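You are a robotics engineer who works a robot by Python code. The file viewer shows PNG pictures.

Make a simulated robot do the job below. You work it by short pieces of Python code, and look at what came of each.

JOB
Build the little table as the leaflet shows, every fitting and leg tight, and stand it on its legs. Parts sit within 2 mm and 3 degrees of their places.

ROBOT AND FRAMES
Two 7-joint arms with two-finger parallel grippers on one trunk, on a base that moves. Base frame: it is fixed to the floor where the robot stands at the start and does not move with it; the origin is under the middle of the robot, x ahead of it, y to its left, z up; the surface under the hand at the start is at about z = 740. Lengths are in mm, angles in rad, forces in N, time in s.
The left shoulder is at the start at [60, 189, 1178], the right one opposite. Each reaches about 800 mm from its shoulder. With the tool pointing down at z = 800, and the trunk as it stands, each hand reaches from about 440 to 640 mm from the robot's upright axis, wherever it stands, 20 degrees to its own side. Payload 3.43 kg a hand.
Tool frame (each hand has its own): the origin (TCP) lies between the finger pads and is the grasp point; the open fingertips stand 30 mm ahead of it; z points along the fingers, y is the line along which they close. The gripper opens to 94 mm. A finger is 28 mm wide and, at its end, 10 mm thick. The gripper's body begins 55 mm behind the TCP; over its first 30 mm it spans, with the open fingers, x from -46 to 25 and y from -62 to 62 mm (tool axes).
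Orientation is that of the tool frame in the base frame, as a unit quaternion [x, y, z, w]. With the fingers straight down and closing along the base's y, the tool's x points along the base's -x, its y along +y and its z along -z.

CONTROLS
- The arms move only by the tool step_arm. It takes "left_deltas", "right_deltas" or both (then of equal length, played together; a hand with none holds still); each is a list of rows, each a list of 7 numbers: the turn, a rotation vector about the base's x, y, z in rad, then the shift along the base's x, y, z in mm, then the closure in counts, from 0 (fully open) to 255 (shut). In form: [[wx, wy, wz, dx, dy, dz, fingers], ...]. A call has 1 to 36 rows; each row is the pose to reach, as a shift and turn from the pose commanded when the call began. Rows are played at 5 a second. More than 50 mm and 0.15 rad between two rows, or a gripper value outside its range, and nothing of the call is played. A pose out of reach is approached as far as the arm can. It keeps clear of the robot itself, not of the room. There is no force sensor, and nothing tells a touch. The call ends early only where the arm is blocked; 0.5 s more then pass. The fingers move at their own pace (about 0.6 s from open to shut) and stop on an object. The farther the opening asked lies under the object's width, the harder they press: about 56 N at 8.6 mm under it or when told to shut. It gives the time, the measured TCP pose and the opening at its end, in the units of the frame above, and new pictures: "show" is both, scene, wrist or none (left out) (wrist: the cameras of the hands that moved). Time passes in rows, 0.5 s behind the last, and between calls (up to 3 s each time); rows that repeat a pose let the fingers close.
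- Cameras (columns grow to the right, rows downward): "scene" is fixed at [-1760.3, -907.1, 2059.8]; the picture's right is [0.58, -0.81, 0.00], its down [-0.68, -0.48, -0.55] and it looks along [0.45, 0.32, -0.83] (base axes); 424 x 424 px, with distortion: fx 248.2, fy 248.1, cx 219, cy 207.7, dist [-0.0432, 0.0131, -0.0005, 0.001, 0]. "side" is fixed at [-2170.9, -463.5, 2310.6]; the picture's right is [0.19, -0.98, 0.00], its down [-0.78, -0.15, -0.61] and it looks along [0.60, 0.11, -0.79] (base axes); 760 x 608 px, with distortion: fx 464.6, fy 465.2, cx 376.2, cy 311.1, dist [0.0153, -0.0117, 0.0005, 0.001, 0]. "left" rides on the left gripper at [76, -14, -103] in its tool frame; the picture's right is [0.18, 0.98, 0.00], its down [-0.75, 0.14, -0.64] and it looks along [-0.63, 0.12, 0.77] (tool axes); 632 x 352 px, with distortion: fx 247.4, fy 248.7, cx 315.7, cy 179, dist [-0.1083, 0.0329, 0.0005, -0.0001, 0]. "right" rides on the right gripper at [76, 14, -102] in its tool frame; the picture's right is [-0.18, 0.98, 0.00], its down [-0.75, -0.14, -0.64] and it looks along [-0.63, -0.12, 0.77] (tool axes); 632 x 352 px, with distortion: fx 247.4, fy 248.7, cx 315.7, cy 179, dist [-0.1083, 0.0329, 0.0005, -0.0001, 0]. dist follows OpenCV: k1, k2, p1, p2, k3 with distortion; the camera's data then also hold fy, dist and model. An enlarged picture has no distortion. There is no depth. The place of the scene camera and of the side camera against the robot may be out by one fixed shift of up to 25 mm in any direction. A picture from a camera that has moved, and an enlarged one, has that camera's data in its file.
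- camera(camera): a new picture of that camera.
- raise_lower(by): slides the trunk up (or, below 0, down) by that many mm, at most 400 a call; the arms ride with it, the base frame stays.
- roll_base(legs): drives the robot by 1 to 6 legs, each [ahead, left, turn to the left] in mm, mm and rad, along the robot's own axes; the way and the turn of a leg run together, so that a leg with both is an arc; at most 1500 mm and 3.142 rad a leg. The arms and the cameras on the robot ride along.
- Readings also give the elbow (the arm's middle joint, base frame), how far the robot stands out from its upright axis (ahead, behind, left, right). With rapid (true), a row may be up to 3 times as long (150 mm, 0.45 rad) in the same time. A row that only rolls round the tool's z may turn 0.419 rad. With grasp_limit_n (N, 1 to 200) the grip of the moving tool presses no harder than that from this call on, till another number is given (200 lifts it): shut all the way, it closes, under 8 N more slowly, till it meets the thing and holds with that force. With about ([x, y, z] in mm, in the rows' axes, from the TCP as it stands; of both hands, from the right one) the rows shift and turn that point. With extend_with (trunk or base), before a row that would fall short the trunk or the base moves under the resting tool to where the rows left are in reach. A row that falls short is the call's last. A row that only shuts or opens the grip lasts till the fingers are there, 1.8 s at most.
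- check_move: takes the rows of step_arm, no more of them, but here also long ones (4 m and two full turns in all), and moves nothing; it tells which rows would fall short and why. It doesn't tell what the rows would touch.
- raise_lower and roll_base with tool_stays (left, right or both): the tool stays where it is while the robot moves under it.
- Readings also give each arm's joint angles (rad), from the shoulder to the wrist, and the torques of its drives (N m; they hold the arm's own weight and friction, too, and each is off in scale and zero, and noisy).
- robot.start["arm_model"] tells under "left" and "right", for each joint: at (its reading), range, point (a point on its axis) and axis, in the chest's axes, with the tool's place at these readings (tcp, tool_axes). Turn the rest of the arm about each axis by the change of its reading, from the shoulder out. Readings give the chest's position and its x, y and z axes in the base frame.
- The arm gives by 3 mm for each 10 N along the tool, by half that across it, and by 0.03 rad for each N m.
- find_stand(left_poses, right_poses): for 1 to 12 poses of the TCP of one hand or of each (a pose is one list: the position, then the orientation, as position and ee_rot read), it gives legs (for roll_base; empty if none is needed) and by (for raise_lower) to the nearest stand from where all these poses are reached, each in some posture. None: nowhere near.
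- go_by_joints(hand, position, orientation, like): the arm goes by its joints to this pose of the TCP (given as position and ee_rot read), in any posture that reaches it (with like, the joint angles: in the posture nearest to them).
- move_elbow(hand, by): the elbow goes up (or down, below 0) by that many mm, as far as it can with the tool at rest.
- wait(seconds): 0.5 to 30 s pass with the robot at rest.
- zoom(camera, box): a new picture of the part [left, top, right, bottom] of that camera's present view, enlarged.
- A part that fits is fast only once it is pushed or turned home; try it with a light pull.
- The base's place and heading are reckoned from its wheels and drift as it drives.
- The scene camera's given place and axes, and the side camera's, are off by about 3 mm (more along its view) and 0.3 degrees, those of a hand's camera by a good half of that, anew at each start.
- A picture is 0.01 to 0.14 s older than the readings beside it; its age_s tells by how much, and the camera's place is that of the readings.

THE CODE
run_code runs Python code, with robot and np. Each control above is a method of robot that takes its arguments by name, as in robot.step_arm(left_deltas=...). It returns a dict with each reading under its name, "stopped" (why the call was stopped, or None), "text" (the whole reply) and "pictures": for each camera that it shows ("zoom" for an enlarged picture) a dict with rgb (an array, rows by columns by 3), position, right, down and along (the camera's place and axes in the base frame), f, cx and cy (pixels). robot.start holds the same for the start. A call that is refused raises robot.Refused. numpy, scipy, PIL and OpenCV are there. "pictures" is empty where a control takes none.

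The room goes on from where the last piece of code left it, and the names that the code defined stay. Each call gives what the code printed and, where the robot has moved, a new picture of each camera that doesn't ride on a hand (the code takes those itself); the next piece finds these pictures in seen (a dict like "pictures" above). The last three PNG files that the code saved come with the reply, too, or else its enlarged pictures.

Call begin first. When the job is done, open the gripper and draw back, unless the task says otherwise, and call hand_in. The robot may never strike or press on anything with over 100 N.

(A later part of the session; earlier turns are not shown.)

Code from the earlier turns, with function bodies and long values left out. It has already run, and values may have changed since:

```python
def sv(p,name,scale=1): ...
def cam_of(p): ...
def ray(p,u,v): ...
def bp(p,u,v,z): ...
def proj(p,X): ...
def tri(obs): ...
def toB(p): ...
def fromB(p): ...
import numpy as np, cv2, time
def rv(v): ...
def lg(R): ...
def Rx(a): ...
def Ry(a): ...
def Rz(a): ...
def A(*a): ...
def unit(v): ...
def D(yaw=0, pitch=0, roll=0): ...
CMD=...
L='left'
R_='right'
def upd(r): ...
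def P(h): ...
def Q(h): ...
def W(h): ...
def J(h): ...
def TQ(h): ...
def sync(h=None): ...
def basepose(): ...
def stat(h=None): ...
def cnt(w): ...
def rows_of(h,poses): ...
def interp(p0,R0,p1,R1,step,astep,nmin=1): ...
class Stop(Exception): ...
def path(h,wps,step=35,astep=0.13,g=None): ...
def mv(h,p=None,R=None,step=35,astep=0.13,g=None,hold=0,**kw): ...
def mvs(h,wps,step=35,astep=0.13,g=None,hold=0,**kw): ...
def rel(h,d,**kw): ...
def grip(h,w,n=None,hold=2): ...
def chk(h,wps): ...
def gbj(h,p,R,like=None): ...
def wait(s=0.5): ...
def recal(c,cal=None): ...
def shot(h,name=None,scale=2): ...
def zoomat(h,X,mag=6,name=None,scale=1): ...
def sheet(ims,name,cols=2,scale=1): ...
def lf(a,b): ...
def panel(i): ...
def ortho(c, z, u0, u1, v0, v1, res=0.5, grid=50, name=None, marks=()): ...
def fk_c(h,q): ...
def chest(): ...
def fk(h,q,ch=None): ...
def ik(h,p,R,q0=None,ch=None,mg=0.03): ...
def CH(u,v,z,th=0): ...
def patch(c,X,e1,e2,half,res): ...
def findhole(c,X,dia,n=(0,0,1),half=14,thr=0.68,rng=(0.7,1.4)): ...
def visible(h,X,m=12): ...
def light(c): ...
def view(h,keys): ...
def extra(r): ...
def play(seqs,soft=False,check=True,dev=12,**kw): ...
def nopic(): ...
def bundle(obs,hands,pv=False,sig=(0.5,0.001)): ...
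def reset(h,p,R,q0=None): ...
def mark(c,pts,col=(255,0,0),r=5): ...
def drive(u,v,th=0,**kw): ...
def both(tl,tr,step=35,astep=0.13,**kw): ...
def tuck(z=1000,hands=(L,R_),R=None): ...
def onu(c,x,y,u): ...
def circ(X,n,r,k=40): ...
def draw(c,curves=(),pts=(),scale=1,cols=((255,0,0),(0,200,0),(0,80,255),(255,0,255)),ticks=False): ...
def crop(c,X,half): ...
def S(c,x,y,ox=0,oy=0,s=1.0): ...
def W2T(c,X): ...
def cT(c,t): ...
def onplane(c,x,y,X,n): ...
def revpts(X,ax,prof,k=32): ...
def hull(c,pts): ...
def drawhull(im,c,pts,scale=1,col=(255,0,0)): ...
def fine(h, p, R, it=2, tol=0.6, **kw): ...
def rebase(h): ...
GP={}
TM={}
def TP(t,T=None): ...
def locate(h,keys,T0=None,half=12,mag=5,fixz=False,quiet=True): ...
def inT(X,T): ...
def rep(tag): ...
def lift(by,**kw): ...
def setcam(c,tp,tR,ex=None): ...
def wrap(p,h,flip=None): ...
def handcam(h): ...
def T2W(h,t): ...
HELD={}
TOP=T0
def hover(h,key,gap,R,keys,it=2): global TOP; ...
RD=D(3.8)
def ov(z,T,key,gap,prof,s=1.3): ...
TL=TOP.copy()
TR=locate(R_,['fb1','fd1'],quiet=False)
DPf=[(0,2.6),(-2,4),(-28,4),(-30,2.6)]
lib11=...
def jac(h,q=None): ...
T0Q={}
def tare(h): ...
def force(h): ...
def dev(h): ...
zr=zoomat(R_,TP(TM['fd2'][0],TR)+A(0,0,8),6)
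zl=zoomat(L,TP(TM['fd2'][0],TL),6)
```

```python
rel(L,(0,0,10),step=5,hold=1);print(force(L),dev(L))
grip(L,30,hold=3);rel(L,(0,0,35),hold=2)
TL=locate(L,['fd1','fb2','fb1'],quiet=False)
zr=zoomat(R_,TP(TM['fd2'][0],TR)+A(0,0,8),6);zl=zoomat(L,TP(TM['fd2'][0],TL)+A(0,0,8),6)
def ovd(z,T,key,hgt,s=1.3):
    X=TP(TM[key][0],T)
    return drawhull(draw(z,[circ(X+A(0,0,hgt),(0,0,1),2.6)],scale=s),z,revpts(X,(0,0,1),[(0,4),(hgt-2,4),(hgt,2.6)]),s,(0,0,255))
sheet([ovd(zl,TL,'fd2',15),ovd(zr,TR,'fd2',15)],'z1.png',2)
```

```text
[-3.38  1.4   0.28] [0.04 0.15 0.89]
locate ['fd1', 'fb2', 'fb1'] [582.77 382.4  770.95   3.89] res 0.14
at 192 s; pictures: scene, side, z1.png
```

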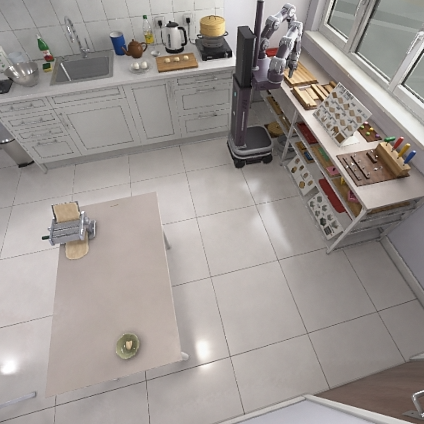

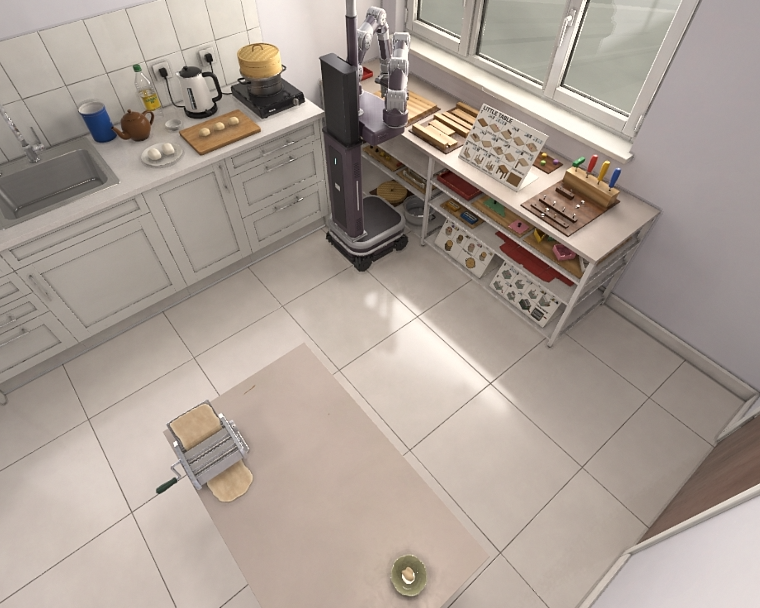

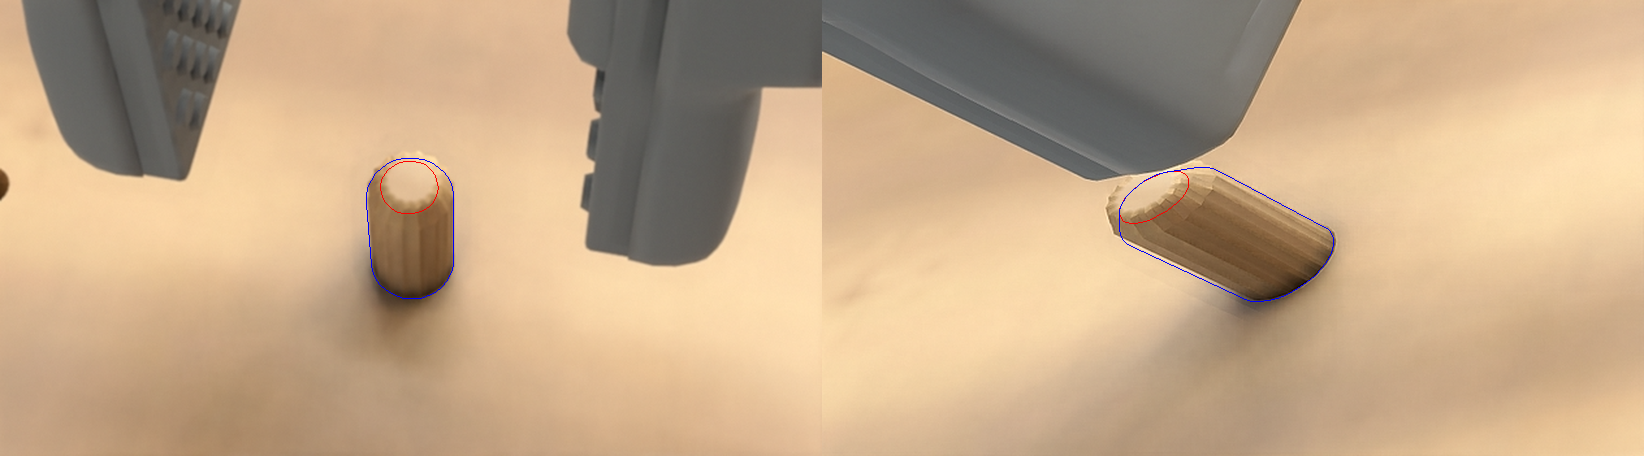

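```python
TOP=TL
def press(h,key,hgt,R,keys,Fmax=50,off=(0,0,0)):
    grip(h,0,hold=4)
    X=TP(TM[key][0])+A(off)
    mv(h,X+A(0,0,hgt+30+3),R,step=10,hold=1);tare(h)
    for i in range(12):
        rel(h,(0,0,-3),step=3,hold=1,dev=30);F=force(h);T=locate(h,keys)
        print(i,'dev',dev(h),'F',F,'tips',None if T is None else inT(T2W(h,(0,0,30)),T)-TM[key][0])
        if -F[2]>Fmax or dev(h)[2]>Fmax*0.33: break
    mv(h,X+A(0,0,hgt+55),R,step=12,hold=1,dev=30)
press(L,'fd2',16,RD,['fd1','fb2'])
grip(L,30,hold=3)
zr=zoomat(R_,TP(TM['fd2'][0],TR)+A(0,0,8),6)
TL=locate(L,['fd1','fb2','fb1'],quiet=False);zl=zoomat(L,TP(TM['fd2'][0],TL)+A(0,0,8),6)
sheet([ovd(zl,TL,'fd2',15),ovd(zr,TR,'fd2',15)],'z1.png',2)
```

```text
0 dev [-1.37  1.46  0.35] F [ 1.63  0.32 -0.92] tips [-1.23  1.22 16.35]
1 dev [-1.31  1.38  3.15] F [  4.3    0.93 -10.57] tips [-1.04  1.31 16.07]
2 dev [-1.31  1.38  6.15] F [  4.65   0.75 -15.83] tips [-1.04  1.31 16.01]
3 dev [-1.31  1.38  9.05] F [  5.94   0.37 -23.36] tips [-0.99  1.34 15.9 ]
4 dev [-1.31  1.38 11.95] F [  6.88   0.7  -32.24] tips [-0.92  1.38 15.77]
5 dev [-0.25  0.31 12.55] F [  9.02   1.2  -37.54] tips [-0.94  1.37 13.92]
6 dev [-0.33  0.25 15.05] F [  9.44   0.91 -43.2 ] tips [-0.9   1.43 13.48]
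locate: only ['fb2']
7 dev [-0.26  0.17 18.05] F [ 12.73  -0.95 -57.46] tips None
locate ['fd1', 'fb2', 'fb1'] [584.13 382.15 770.81   3.84] res 0.31
at 201 s; pictures: scene, side, z1.png
```

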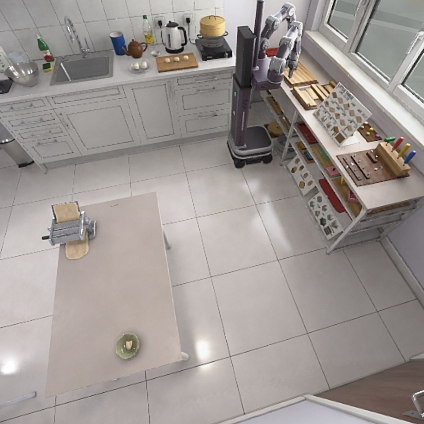

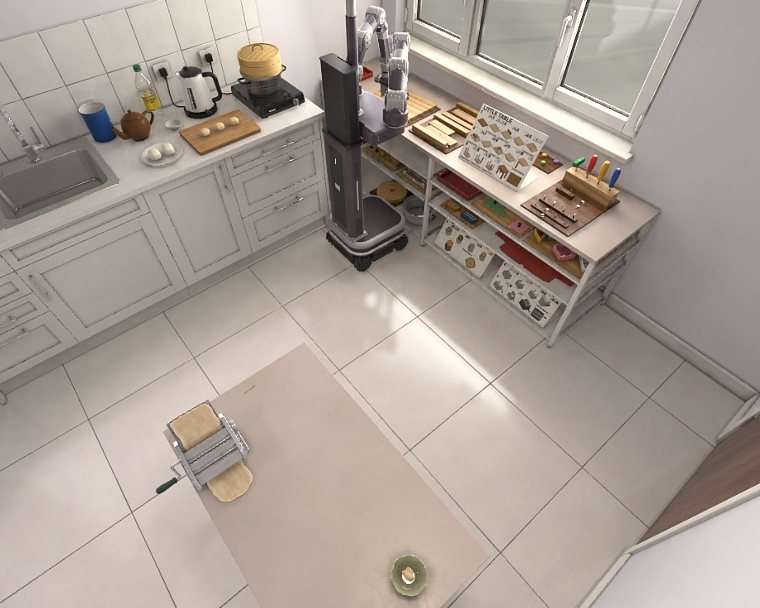

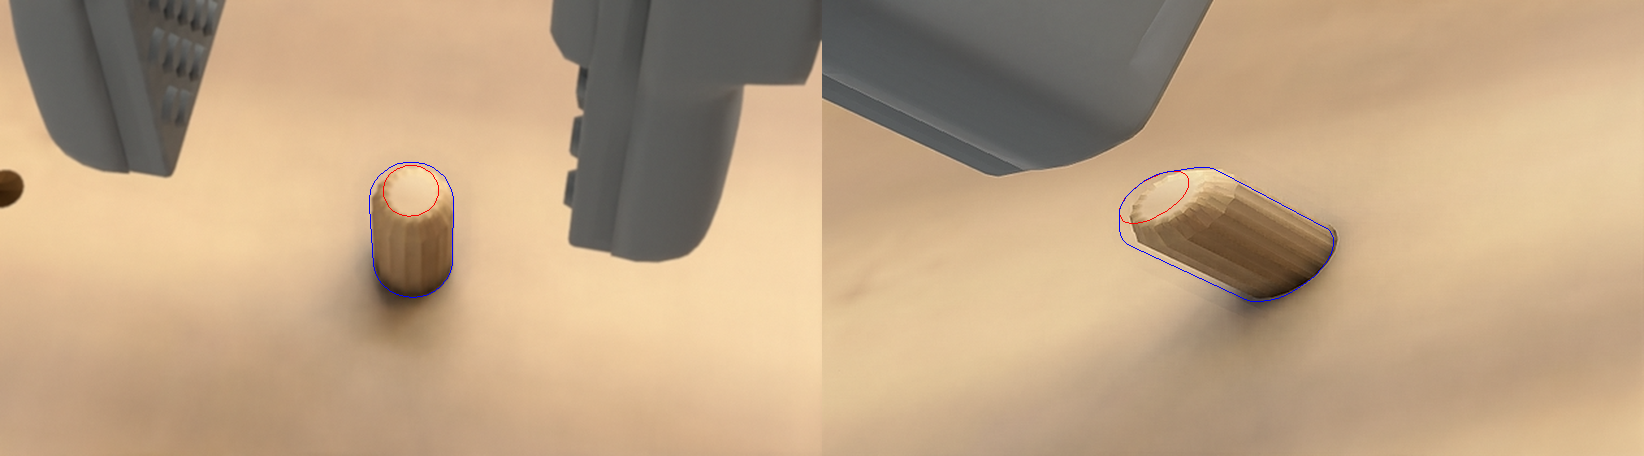

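```python
mvs(L,[(CMD[L][0]+A(0,0,30),None),(A(455,510,850),D())],hold=1)
TOP=TR.copy()
mv(R_,A(480,300,850),RD)
hover(R_,'fd1',2,RD,['fb1','fb2','rb1'],3);TR=TOP.copy()
TL=locate(L,['fb2','rb2','rd2'],quiet=False)
zl=zoomat(L,TP(TM['fd1'][0],TL)+A(0,0,8),6);zr=zoomat(R_,TP(TM['fd1'][0],TR),6)
sheet([ov(zr,TR,'fd1',2,DPf),ov(zl,TL,'fd1',2,DPf)],'z1.png',2);stat()
```

```text
hover err [ 1.39  0.3  -0.83]
hover err [-0.11 -1.33 -0.04]
hover err [-0.49  0.05  0.04]
locate: only ['fb2']
left p [453.34 509.95 850.6 ] err [-1.66 -0.05  0.6 ] rerr [-0.    0.    0.13] w 30.1 q [ 0.6   0.6   0.33  1.87  0.    0.34 -0.6 ]
right p [490.54 333.56 821.2 ] err [-0.5   0.45 -0.48] rerr [-0.19  0.17 -0.16] w 6.1 q [-0.88  1.19 -0.01  1.14  0.    0.82  0.81]
base [ 92.4  116.68   0.  ] chest z 1099.7 t 205.1
at 205 s; pictures: scene, side, z1.png
```

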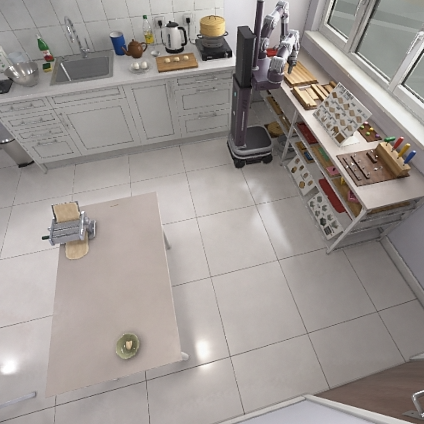

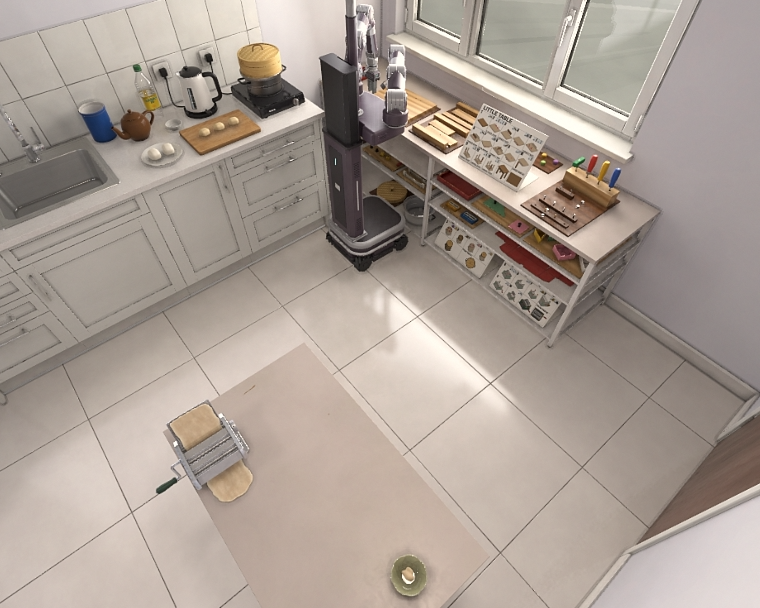

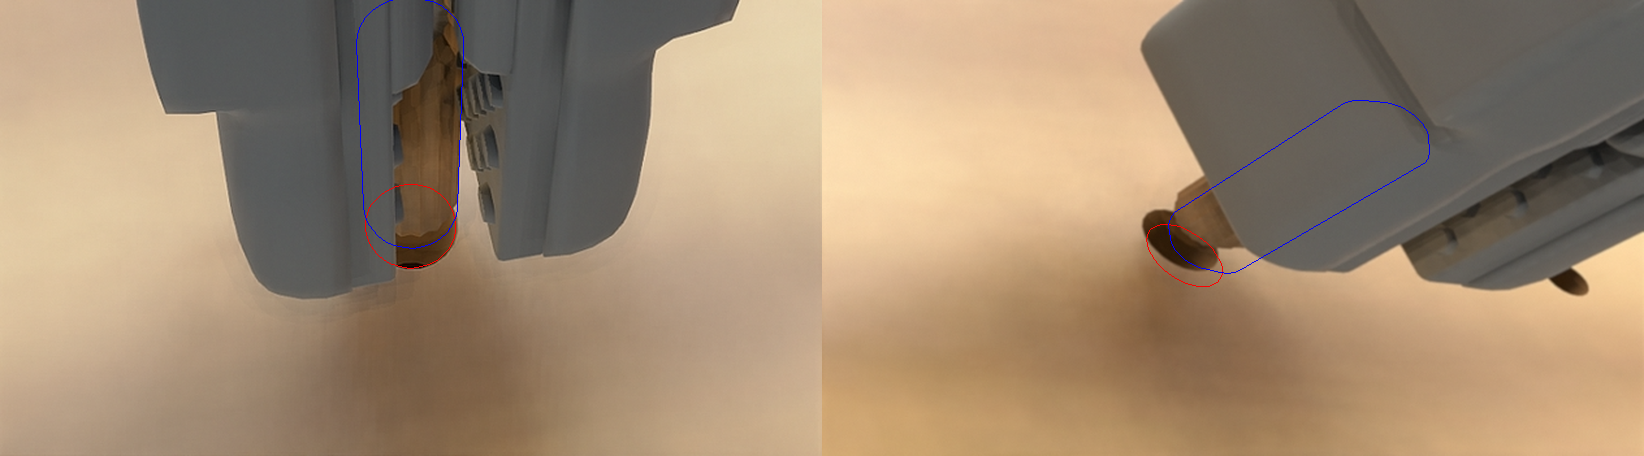

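```python
def push_dowel(h,key,keys):
    rel(h,(0,0,0),hold=1);tare(h)
    for i in range(14):
        rel(h,(0,0,-2 if i<4 else -3),step=2,hold=1,dev=20);F=force(h);T=locate(h,keys);t=None if T is None else inT(T2W(h,HELD[h]),T)-TM[key][0]
        print(i,'dev',dev(h),'F',F,'tip',t)
        if t is not None and t[2]>-4.5 and -F[2]>15: print('not entering');rel(h,(0,0,10),dev=20);return False
        if -F[2]>28 or dev(h)[2]>10 or (t is not None and t[2]<-14): break
    rel(h,(0,0,dev(h)[2]-1),step=5,hold=1);grip(h,24,hold=3);rel(h,(0,0,30),hold=1);return True
if push_dowel(R_,'fd1',['fb1','fb2']):
    TOP=locate(R_,['fb1','fb2'])
    press(R_,'fd1',18,RD,['fb1','fb2'],Fmax=48)
    grip(R_,30,hold=3);TR=locate(R_,['fb1','fb2'])
    zr=zoomat(R_,TP(TM['fd1'][0],TR)+A(0,0,8),6);TL=locate(L,['fb2','fb1']);zl=zoomat(L,TP(TM['fd1'][0],TL)+A(0,0,8),6)
    sheet([ovd(zr,TR,'fd1',14),ovd(zl,TL,'fd1',14)],'z1.png',2)
```

```text
0 dev [-0.16  1.14 -0.48] F [-0.8  -1.92 -0.03] tip [-0.05  0.45 -0.29]
1 dev [ 0.31  0.89 -0.08] F [ 1.44  1.68 -1.11] tip [-0.05  0.09 -1.75]
2 dev [0.74 0.85 0.32] F [-0.71 -1.14 -0.04] tip [ 0.62  0.25 -3.71]
3 dev [0.56 1.36 1.12] F [ 2.31  1.11 -3.13] tip [ 0.47 -0.13 -4.98]
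4 dev [0.35 1.31 3.02] F [-1.14  1.01 -5.81] tip [ 0.27 -0.11 -7.46]
5 dev [-0.48  0.73  3.62] F [  1.91   4.83 -10.56] tip [ 0.12 -0.11 -8.52]
6 dev [-0.01  0.34  4.12] F [ -0.72   2.71 -10.67] tip [  0.71  -0.09 -11.  ]
7 dev [0.37 0.67 6.22] F [  5.4    6.88 -17.42] tip [  0.64  -0.11 -11.96]
8 dev [ 0.3  -0.18  6.02] F [  4.77   4.38 -16.74] tip [ -0.08  -0.1  -14.37]
0 dev [-0.59 -0.27  0.16] F [-0.97 -1.24 -3.33] tips [ 0.2  -0.96 19.77]
1 dev [-0.58 -0.13  3.16] F [ 0.26  2.67 -9.56] tips [ 0.18 -0.88 19.75]
2 dev [1.81 3.24 6.16] F [ -0.07  -2.64 -13.92] tips [ 1.5   1.8  20.19]
3 dev [1.65 1.12 8.86] F [  1.11   4.29 -22.23] tips [ 2.15  0.8  19.85]
locate: only ['fb1']
4 dev [ 2.03  1.45 10.96] F [  1.35   5.67 -25.17] tips None
locate: only ['fb1']
5 dev [ 1.29  0.16 11.36] F [  1.23   5.77 -27.48] tips None
locate: only []
6 dev [ 1.9   1.6  14.76] F [  2.71   8.79 -31.87] tips None
locate: only []
7 dev [ 1.51  2.98 16.36] F [  3.74   4.58 -33.  ] tips None
at 224 s; pictures: scene, side, z1.png
```

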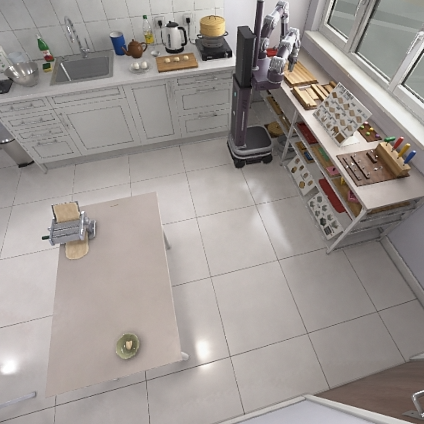

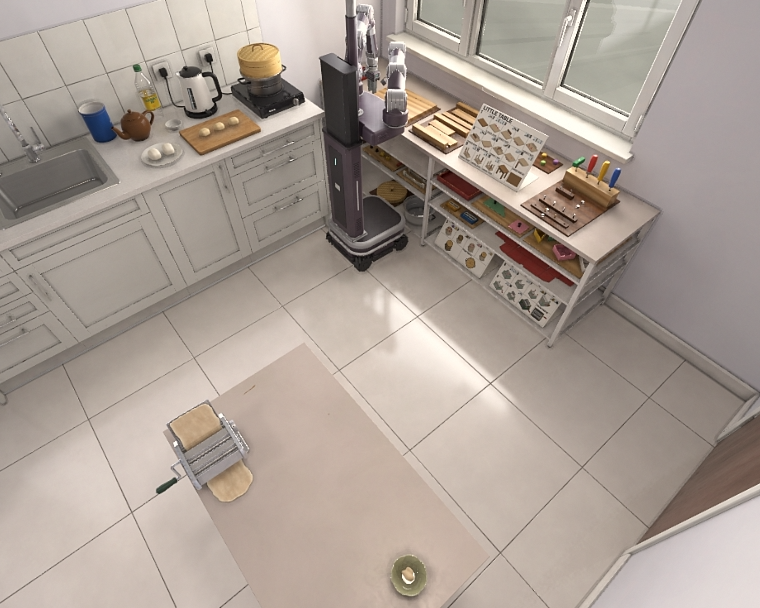

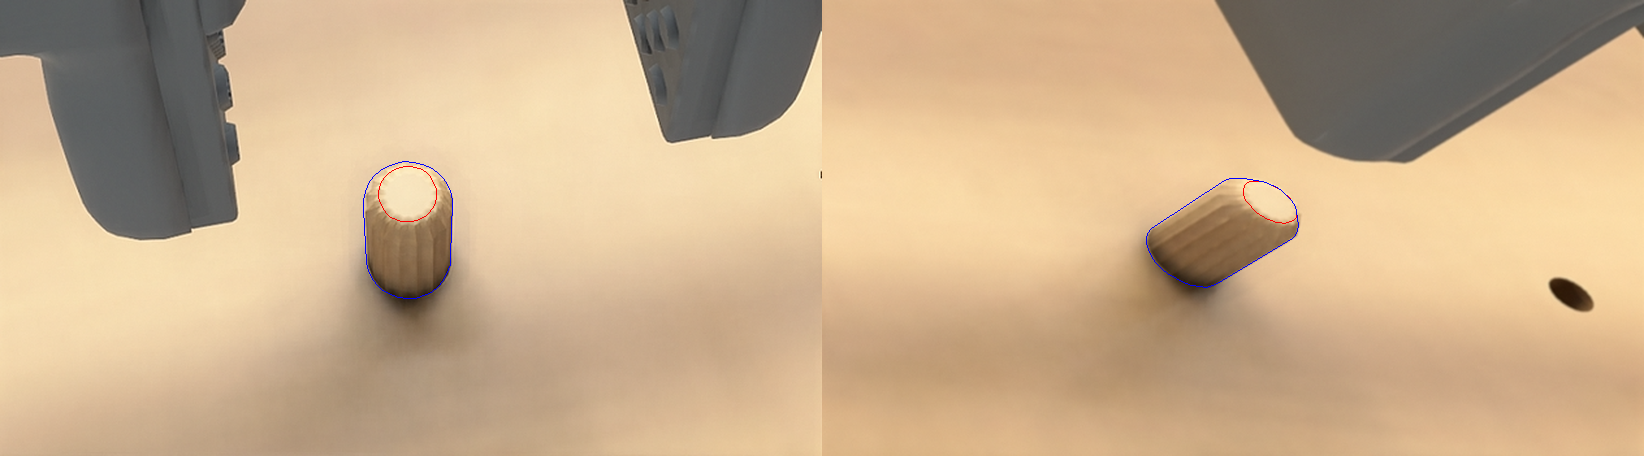

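```python
tuck(950,(R_,))
mv(L,A(480,380,860),RD,hold=1);TOP=locate(L,['fb1','fb2'])
press(L,'fd1',14,RD,['fb1','fb2'],Fmax=45)
grip(L,30);tuck(950);drive(90,-800,0)
BT=[A(531.5,-803.5,784.5),A(531.5,-863.5,784.5),A(531.5,-923.5,784.5),A(531.5,-983.5,784.5)]
both([(A(450,-780,900),D()),(BT[0]+A(0,0,45),D())],[(A(450,-980,900),D()),(BT[3]+A(0,0,45),D())]);wait();stat()
zr=zoomat(R_,BT[3]-A(0,0,8),6);zl=zoomat(L,BT[0]-A(0,0,8),6)
sheet([draw(z,[circ(X,(0,0,1),3.5)],scale=1.3) for z,X in((zl,BT[0]),(zr,BT[3]))],'z1.png',2)
```

```text
0 dev [-0.83 -0.4   0.25] F [ 1.71  0.24 -1.39] tips [-0.01 -0.87 14.32]
1 dev [-0.88 -0.18  2.35] F [  5.43  -1.01 -13.03] tips [ 0.25 -0.92 13.58]
2 dev [-0.65  0.02  5.25] F [  2.36   0.2  -17.3 ] tips [ 0.48 -0.65 13.74]
3 dev [-0.66 -0.12  8.15] F [  3.84  -2.09 -23.63] tips [ 0.49 -0.66 13.7 ]
locate: only ['fb1']
4 dev [-0.74 -0.19 11.05] F [  7.83  -1.93 -37.54] tips None
STOPPED/DEVIATED: stopped in row 2 (left hand): the arm was blocked; the commanded pose is now the measured one
left p [493.8  335.44 814.7 ] err [ 1.79  2.24 14.25] rerr [ 0.15 -0.68 -0.12] w 0.1 q [ 0.08  0.64  0.41  1.89 -0.01  0.2  -0.01]
Traceback (most recent call last):
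  File "code42", line 4, in <module>
    press(L,'fd1',14,RD,['fb1','fb2'],Fmax=45)
    ~~~~~^^^^^^^^^^^^^^^^^^^^^^^^^^^^^^^^^^^^^
  File "code39", line 8, in press
    rel(h,(0,0,-3),step=3,hold=1,dev=30);F=force(h);T=locate(h,keys)
    ~~~^^^^^^^^^^^^^^^^^^^^^^^^^^^^^^^^^
Stop: stopped
at 236 s; pictures: scene, side, 781_zoom.png, 783_zoom.png, 784_zoom.png
```

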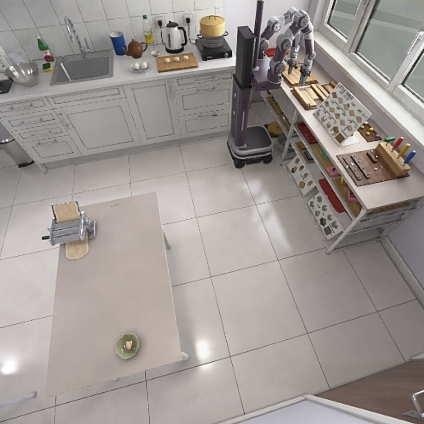

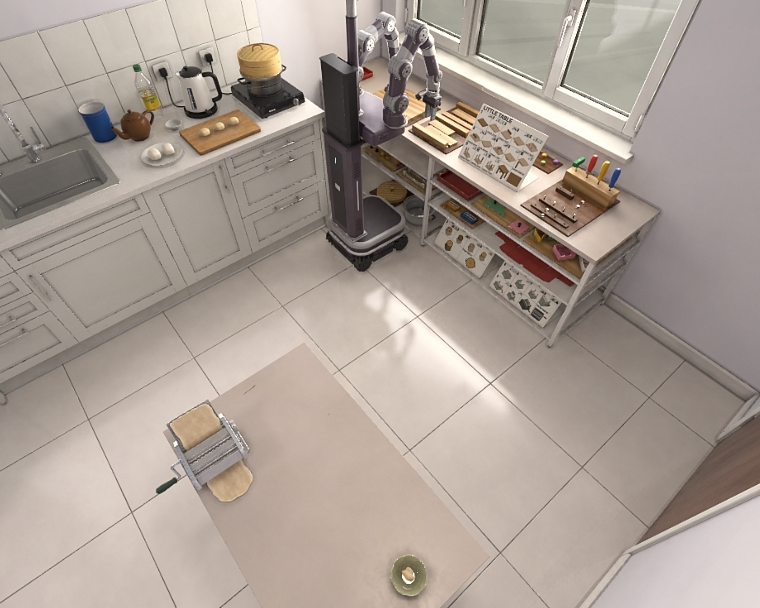

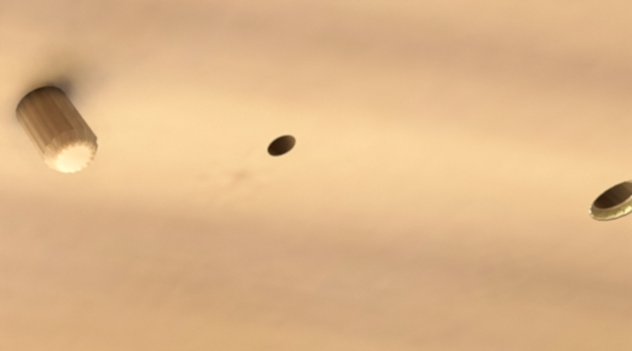

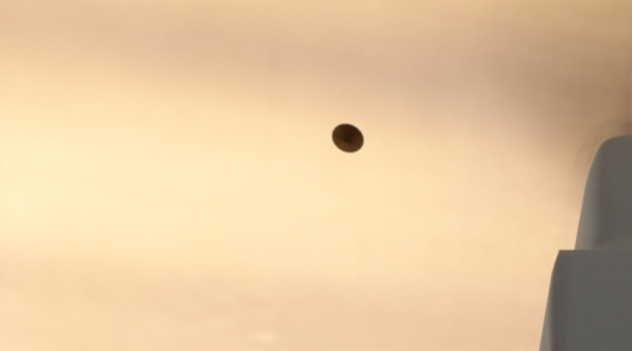

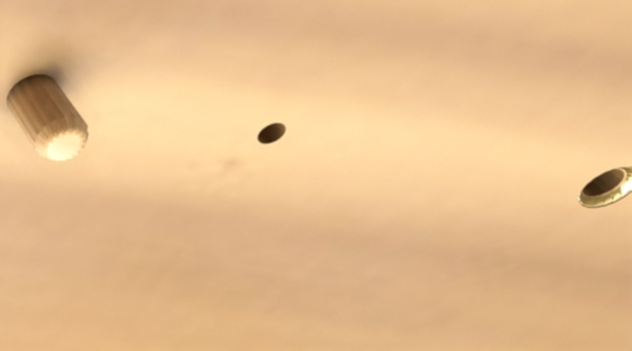

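```python
rel(L,(0,0,40),step=12);wait();sync(L)
grip(L,30);tuck(950);drive(90,-800,0)
BT=[A(531.5,-803.5,784.5),A(531.5,-863.5,784.5),A(531.5,-923.5,784.5),A(531.5,-983.5,784.5)]
both([(A(450,-780,900),D()),(BT[0]+A(0,0,45),D())],[(A(450,-980,900),D()),(BT[3]+A(0,0,45),D())]);wait();stat()
zr=zoomat(R_,BT[3]-A(0,0,8),6);zl=zoomat(L,BT[0]-A(0,0,8),6)
sheet([draw(z,[circ(X,(0,0,1),3.5)],scale=1.3) for z,X in((zl,BT[0]),(zr,BT[3]))],'z1.png',2)
```

```text
left p [ 531.27 -801.97  829.  ] err [-0.23  1.53 -0.5 ] rerr [ 0.15 -0.07  0.13] w 29.9 q [-0.49  0.78  0.29  1.59 -0.01  0.48  0.5 ]
right p [ 532.28 -986.08  830.1 ] err [ 0.78 -2.58  0.6 ] rerr [0.07 0.15 0.02] w 30.1 q [ 0.01  0.68  0.33  1.8  -0.    0.34 -0.  ]
base [  94.34 -794.69    0.  ] chest z 1101.2 t 249.0
at 249 s; pictures: scene, side, z1.png
```

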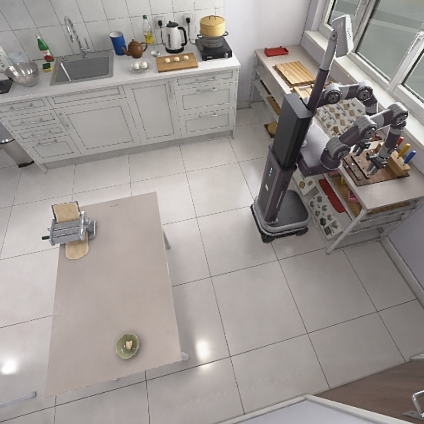

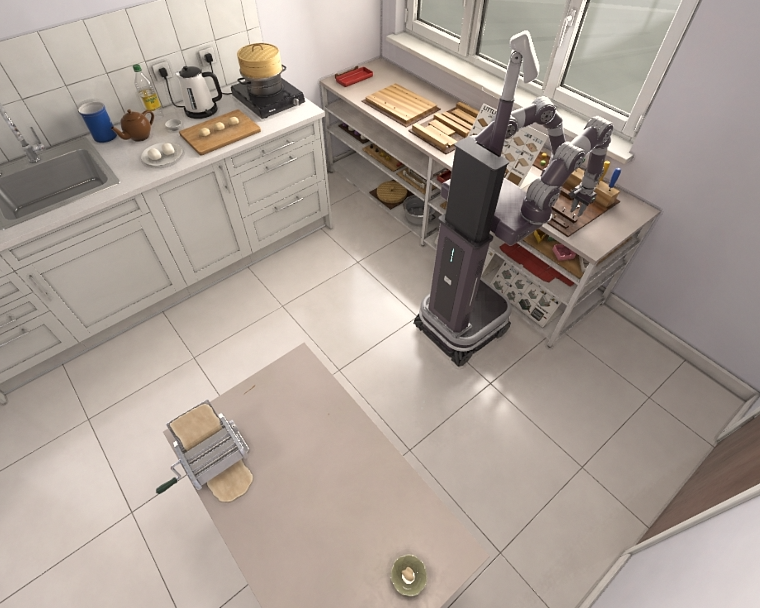

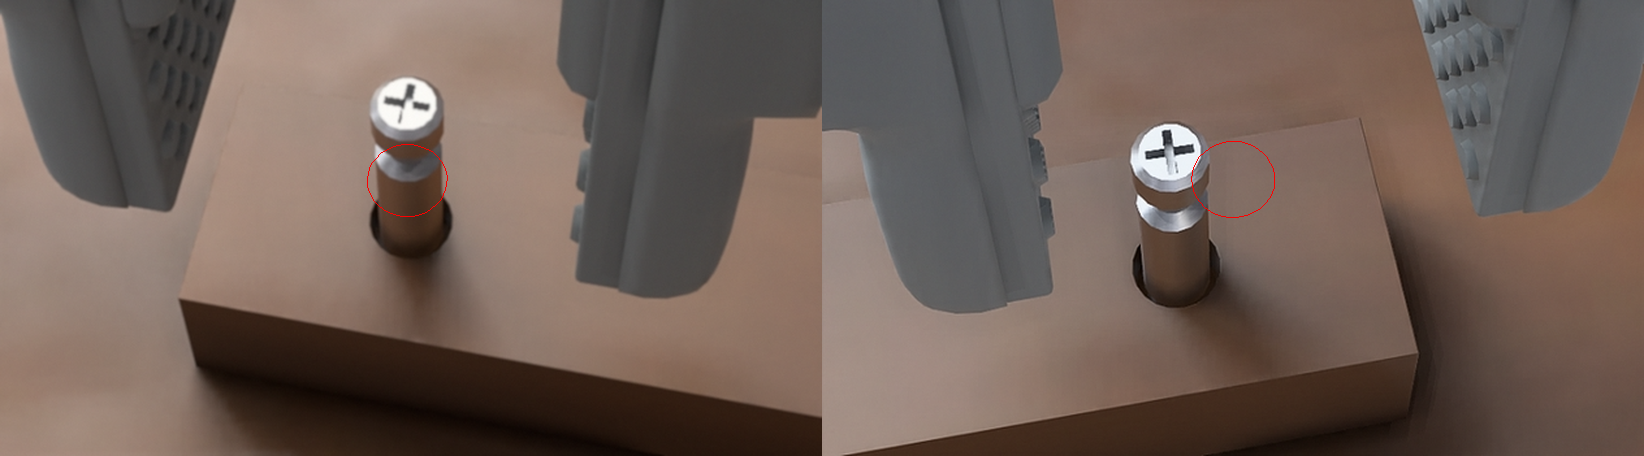

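```python
Xl=bp(*S(zl,407,103,0,0,1.3),784.5);Xr=bp(*S(zr,1169,151,821.6,0,1.3),784.5);print(Xl,Xr)
mv(L,Xl+A(0,0,45),D(70),hold=2);zl2=zoomat(L,Xl-A(0,0,8),6);mv(L,Xl+A(0,0,45),D(0),hold=1)
mv(R_,Xr+A(0,0,45),D(70),hold=2);zr2=zoomat(R_,Xr-A(0,0,8),6);mv(R_,Xr+A(0,0,45),D(0),hold=1)
zr3=zoomat(R_,Xr-A(0,0,8),6);zl3=zoomat(L,Xl-A(0,0,8),6)
sheet([zl2,zr2,zl3,zr3],'z1.png',2,1.3)
```

```text
[ 539.06 -802.01  784.5 ] [ 535.04 -978.64  784.5 ]
at 259 s; pictures: scene, side, z1.png
```

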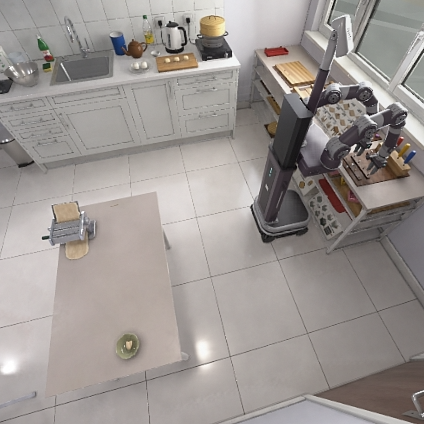

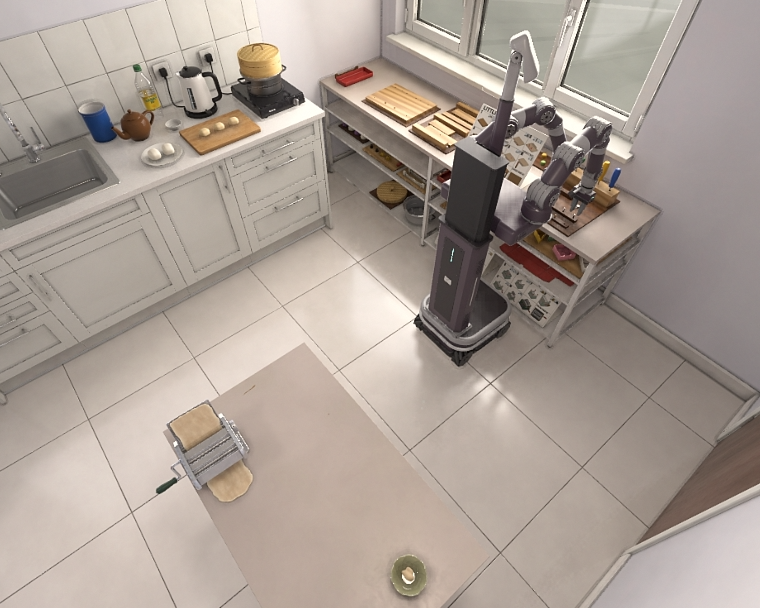

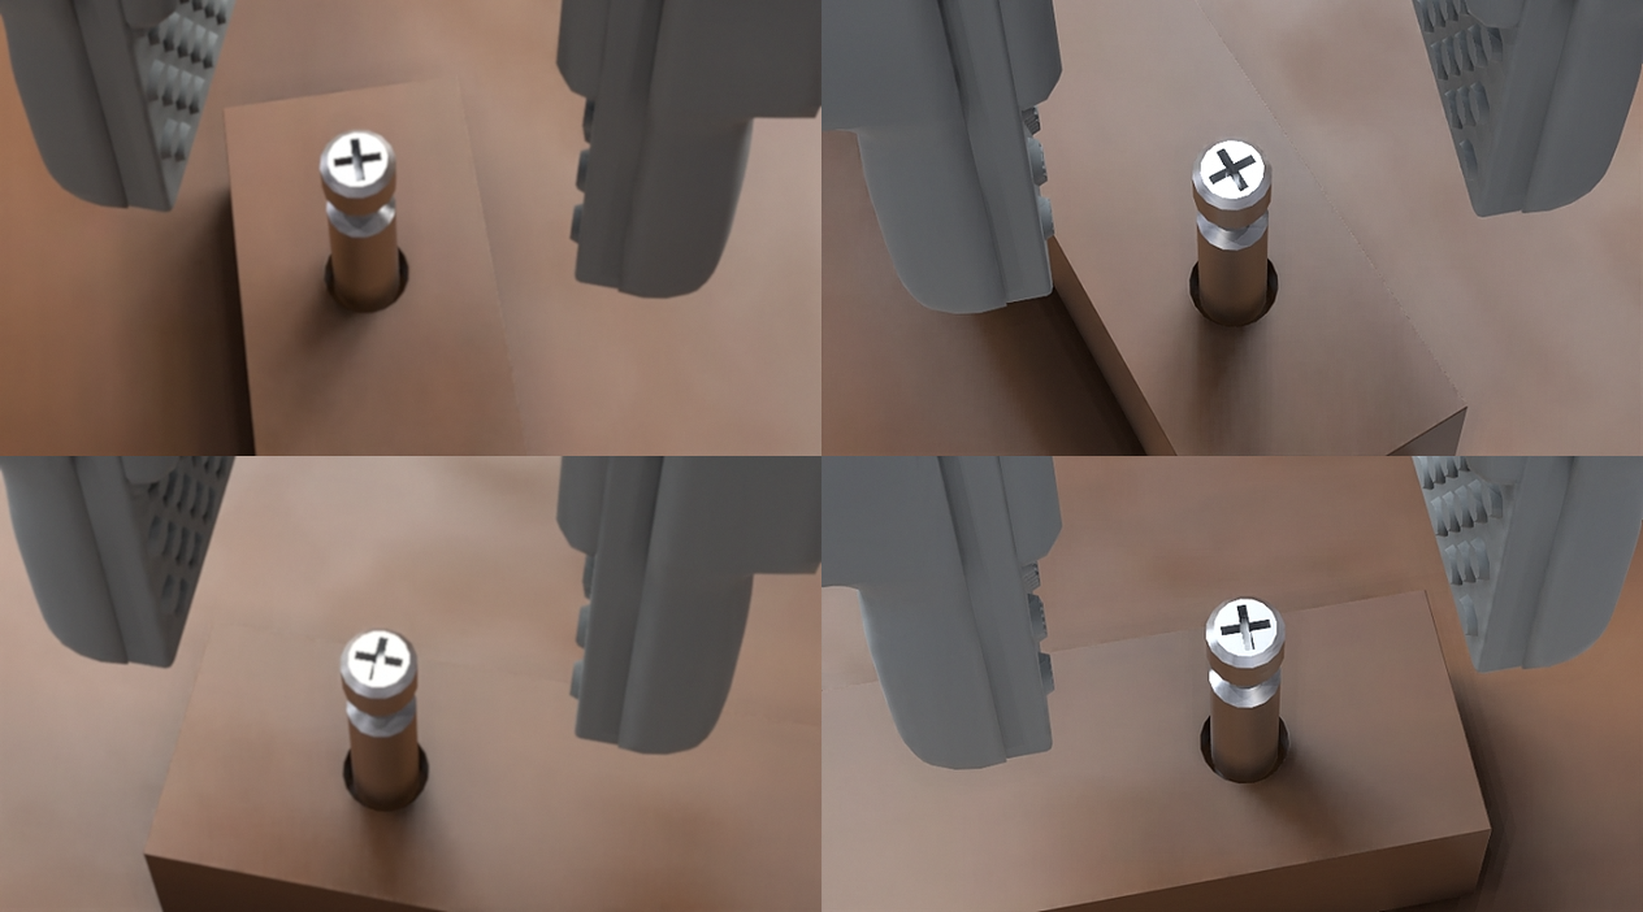

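```python
tl=tri([S(zl2,357,160,0,0,1.3),S(zl3,379,658,0,456.3,1.3)]);hl=tri([S(zl2,366,272,0,0,1.3),S(zl3,386,771,0,456.3,1.3)])
tr=tri([S(zr2,1232,169,821.6,0,1.3),S(zr3,1245,627,821.6,456.3,1.3)]);hr=tri([S(zr2,1233,284,821.6,0,1.3),S(zr3,1244,742,821.6,456.3,1.3)])
print(tl,hl,tr,hr)
Xl=bp(*S(zl3,379,658,0,456.3,1.3),(tl[0][2]+784.5)/2);Xr=bp(*S(zr3,1245,627,821.6,456.3,1.3),(tr[0][2]+784.5)/2);print(Xl,Xr)
for h,X in ((L,Xl),(R_,Xr)):
    mvs(h,[(X+A(0,0,36),D()),(X+A(0,0,14),D(),8)],g=cnt(20),hold=2);GP[h]=zoomat(h,X-A(0,0,10),6);print(dev(h),grip(h,0,hold=5))
play({h:path(h,[(CMD[h][0]+A(0,0,20),None,7),(CMD[h][0]+A(0,0,70),None)]) for h in (L,R_)});wait()
sheet([GP[L],GP[R_]]+[zoomat(h,T2W(h,(0,0,38)),6) for h in (L,R_)],'z1.png',2,1.3)
```

```text
(array([ 535.05, -800.52,  787.12]), [0.26, 0.26]) (array([ 535.05, -800.51,  764.75]), [0.09, 0.09]) (array([ 534.34, -979.37,  787.61]), [0.31, 0.31]) (array([ 534.4 , -979.36,  764.98]), [0.33, 0.33])
[ 535.92 -800.17  785.81] [ 534.81 -979.63  786.05]
[0.25 1.09 0.59] 4.6
[-1.25  0.05  0.25] 4.4
at 267 s; pictures: scene, side, z1.png
```

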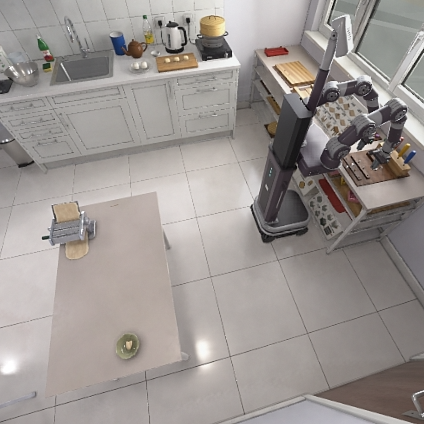

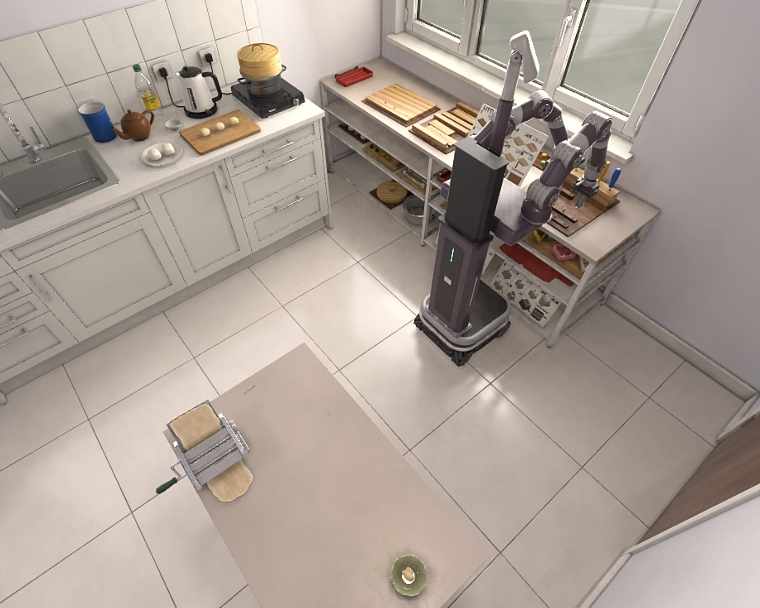

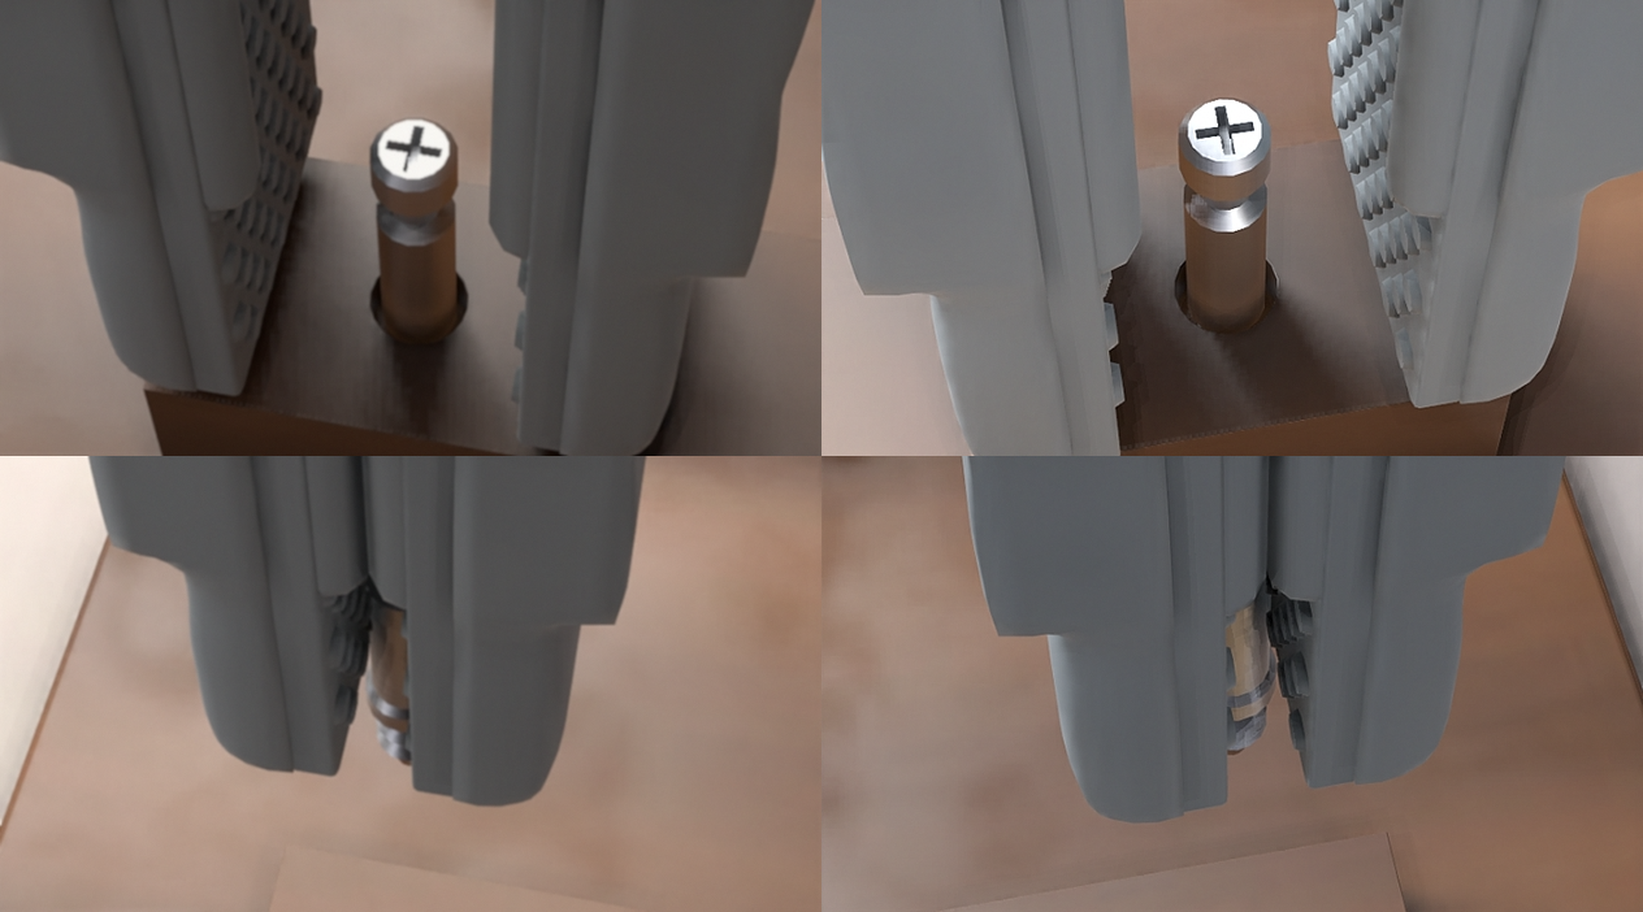

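```python
for h,top,ox in ((L,(414,149),0),(R_,(1224,130),821.6)):
    c=setcam(GP[h],A(0,0,0),np.eye(3));a=onplane(*S(c,*top,ox,0,1.3),(0,0,12.7),(0,0,1));print(h,a);HELD[h]=A(a[0],0,51.5)
tuck(950);drive(90,125,0)
mv(L,A(470,400,870),D(),hold=1);T=locate(L,['fb1','fb2'],half=20,quiet=False);TOP=T
mv(R_,A(455,280,850),D(),hold=1)
mv(L,TP(TM['fb2'][0])+A(0,0,85),D(150),astep=0.14,hold=1);stat(L)
hover(L,'fb2',25,D(150),['fb1','fb2'],1);hover(L,'fb2',2,D(150),['fb1','fb2'],1);TL=TOP.copy()
TR=locate(R_,['fb1','fb2'],quiet=False)
BP=[(0,0.8),(-2.5,2),(-11,2.4),(-11.01,3.25),(-39,3.25)]
zr=zoomat(R_,TP(TM['fb2'][0],TR)+A(0,0,8),6);zl=zoomat(L,TP(TM['fb2'][0],TL),6)
sheet([ov(zl,TL,'fb2',2,BP[:3]),ov(zr,TR,'fb2',2,BP[:3])],'z1.png',2)
```

```text
left [ 0.4 -0.5 12.7]
right [-1.06  0.4  12.7 ]
locate ['fb1', 'fb2'] [587.56 380.16 769.99   3.47] res 0.01
left p [488.14 459.7  855.1 ] err [0.55 0.45 0.11] rerr [-0.14  0.22 -0.41] w 4.6 q [0.4  0.56 0.43 1.75 0.   0.4  2.21]
hover err [1.13 0.73 0.58]
locate: only ['fb1']
locate: only ['fb2']
at 286 s; pictures: scene, side, z1.png
```

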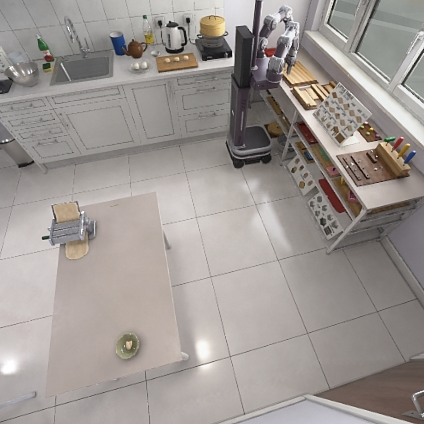

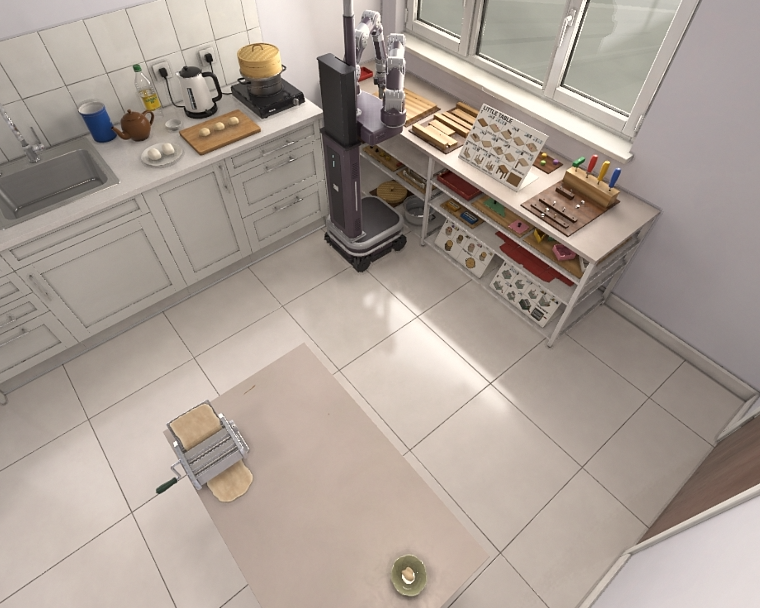

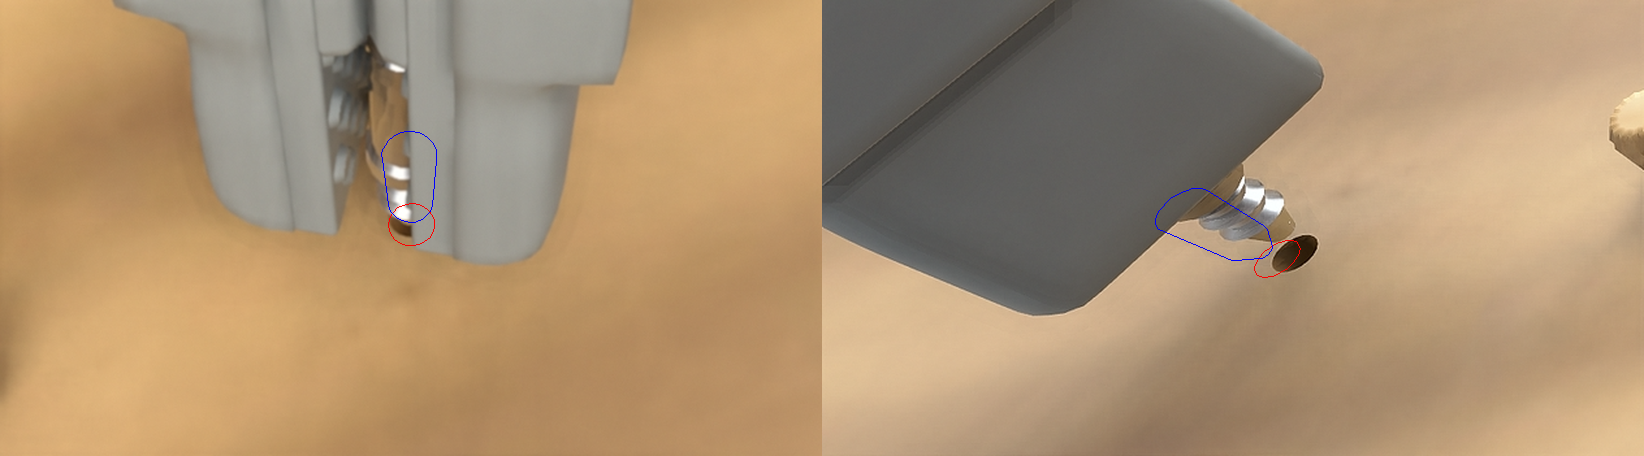

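```python
lib12=r'''
def anchor(c,x,y,H):
    # shift the camera so that pixel x,y looks at H
    o,r=ray(c,x,y);c=dict(c);c['position']=A(H)-r*((A(H)-o)@r);return c
def offs(H,*views):
    # views: (S(tip), S(hole))
    X,res=tri([(anchor(hh[0],hh[1],hh[2],H),t[1],t[2]) for t,hh in views]);return X-A(H),res
'''
exec(lib12);open('lib.py','a').write(lib12)
H=TP(TM['fb2'][0])
print(offs(H,(S(zr,1287,232,821.6,0,1.3),S(zr,1295,253,821.6,0,1.3)),(S(zl,405,210,0,0,1.3),S(zl,411,217,0,0,1.3))))
sheet([draw(crop(zl,H,70),scale=5),draw(crop(zr,H,70),scale=5)],'z1.png',2)
```

```text
(array([ 0.83, -0.9 ,  3.24]), [0.15, 0.15])
at 286 s; pictures: z1.png
```

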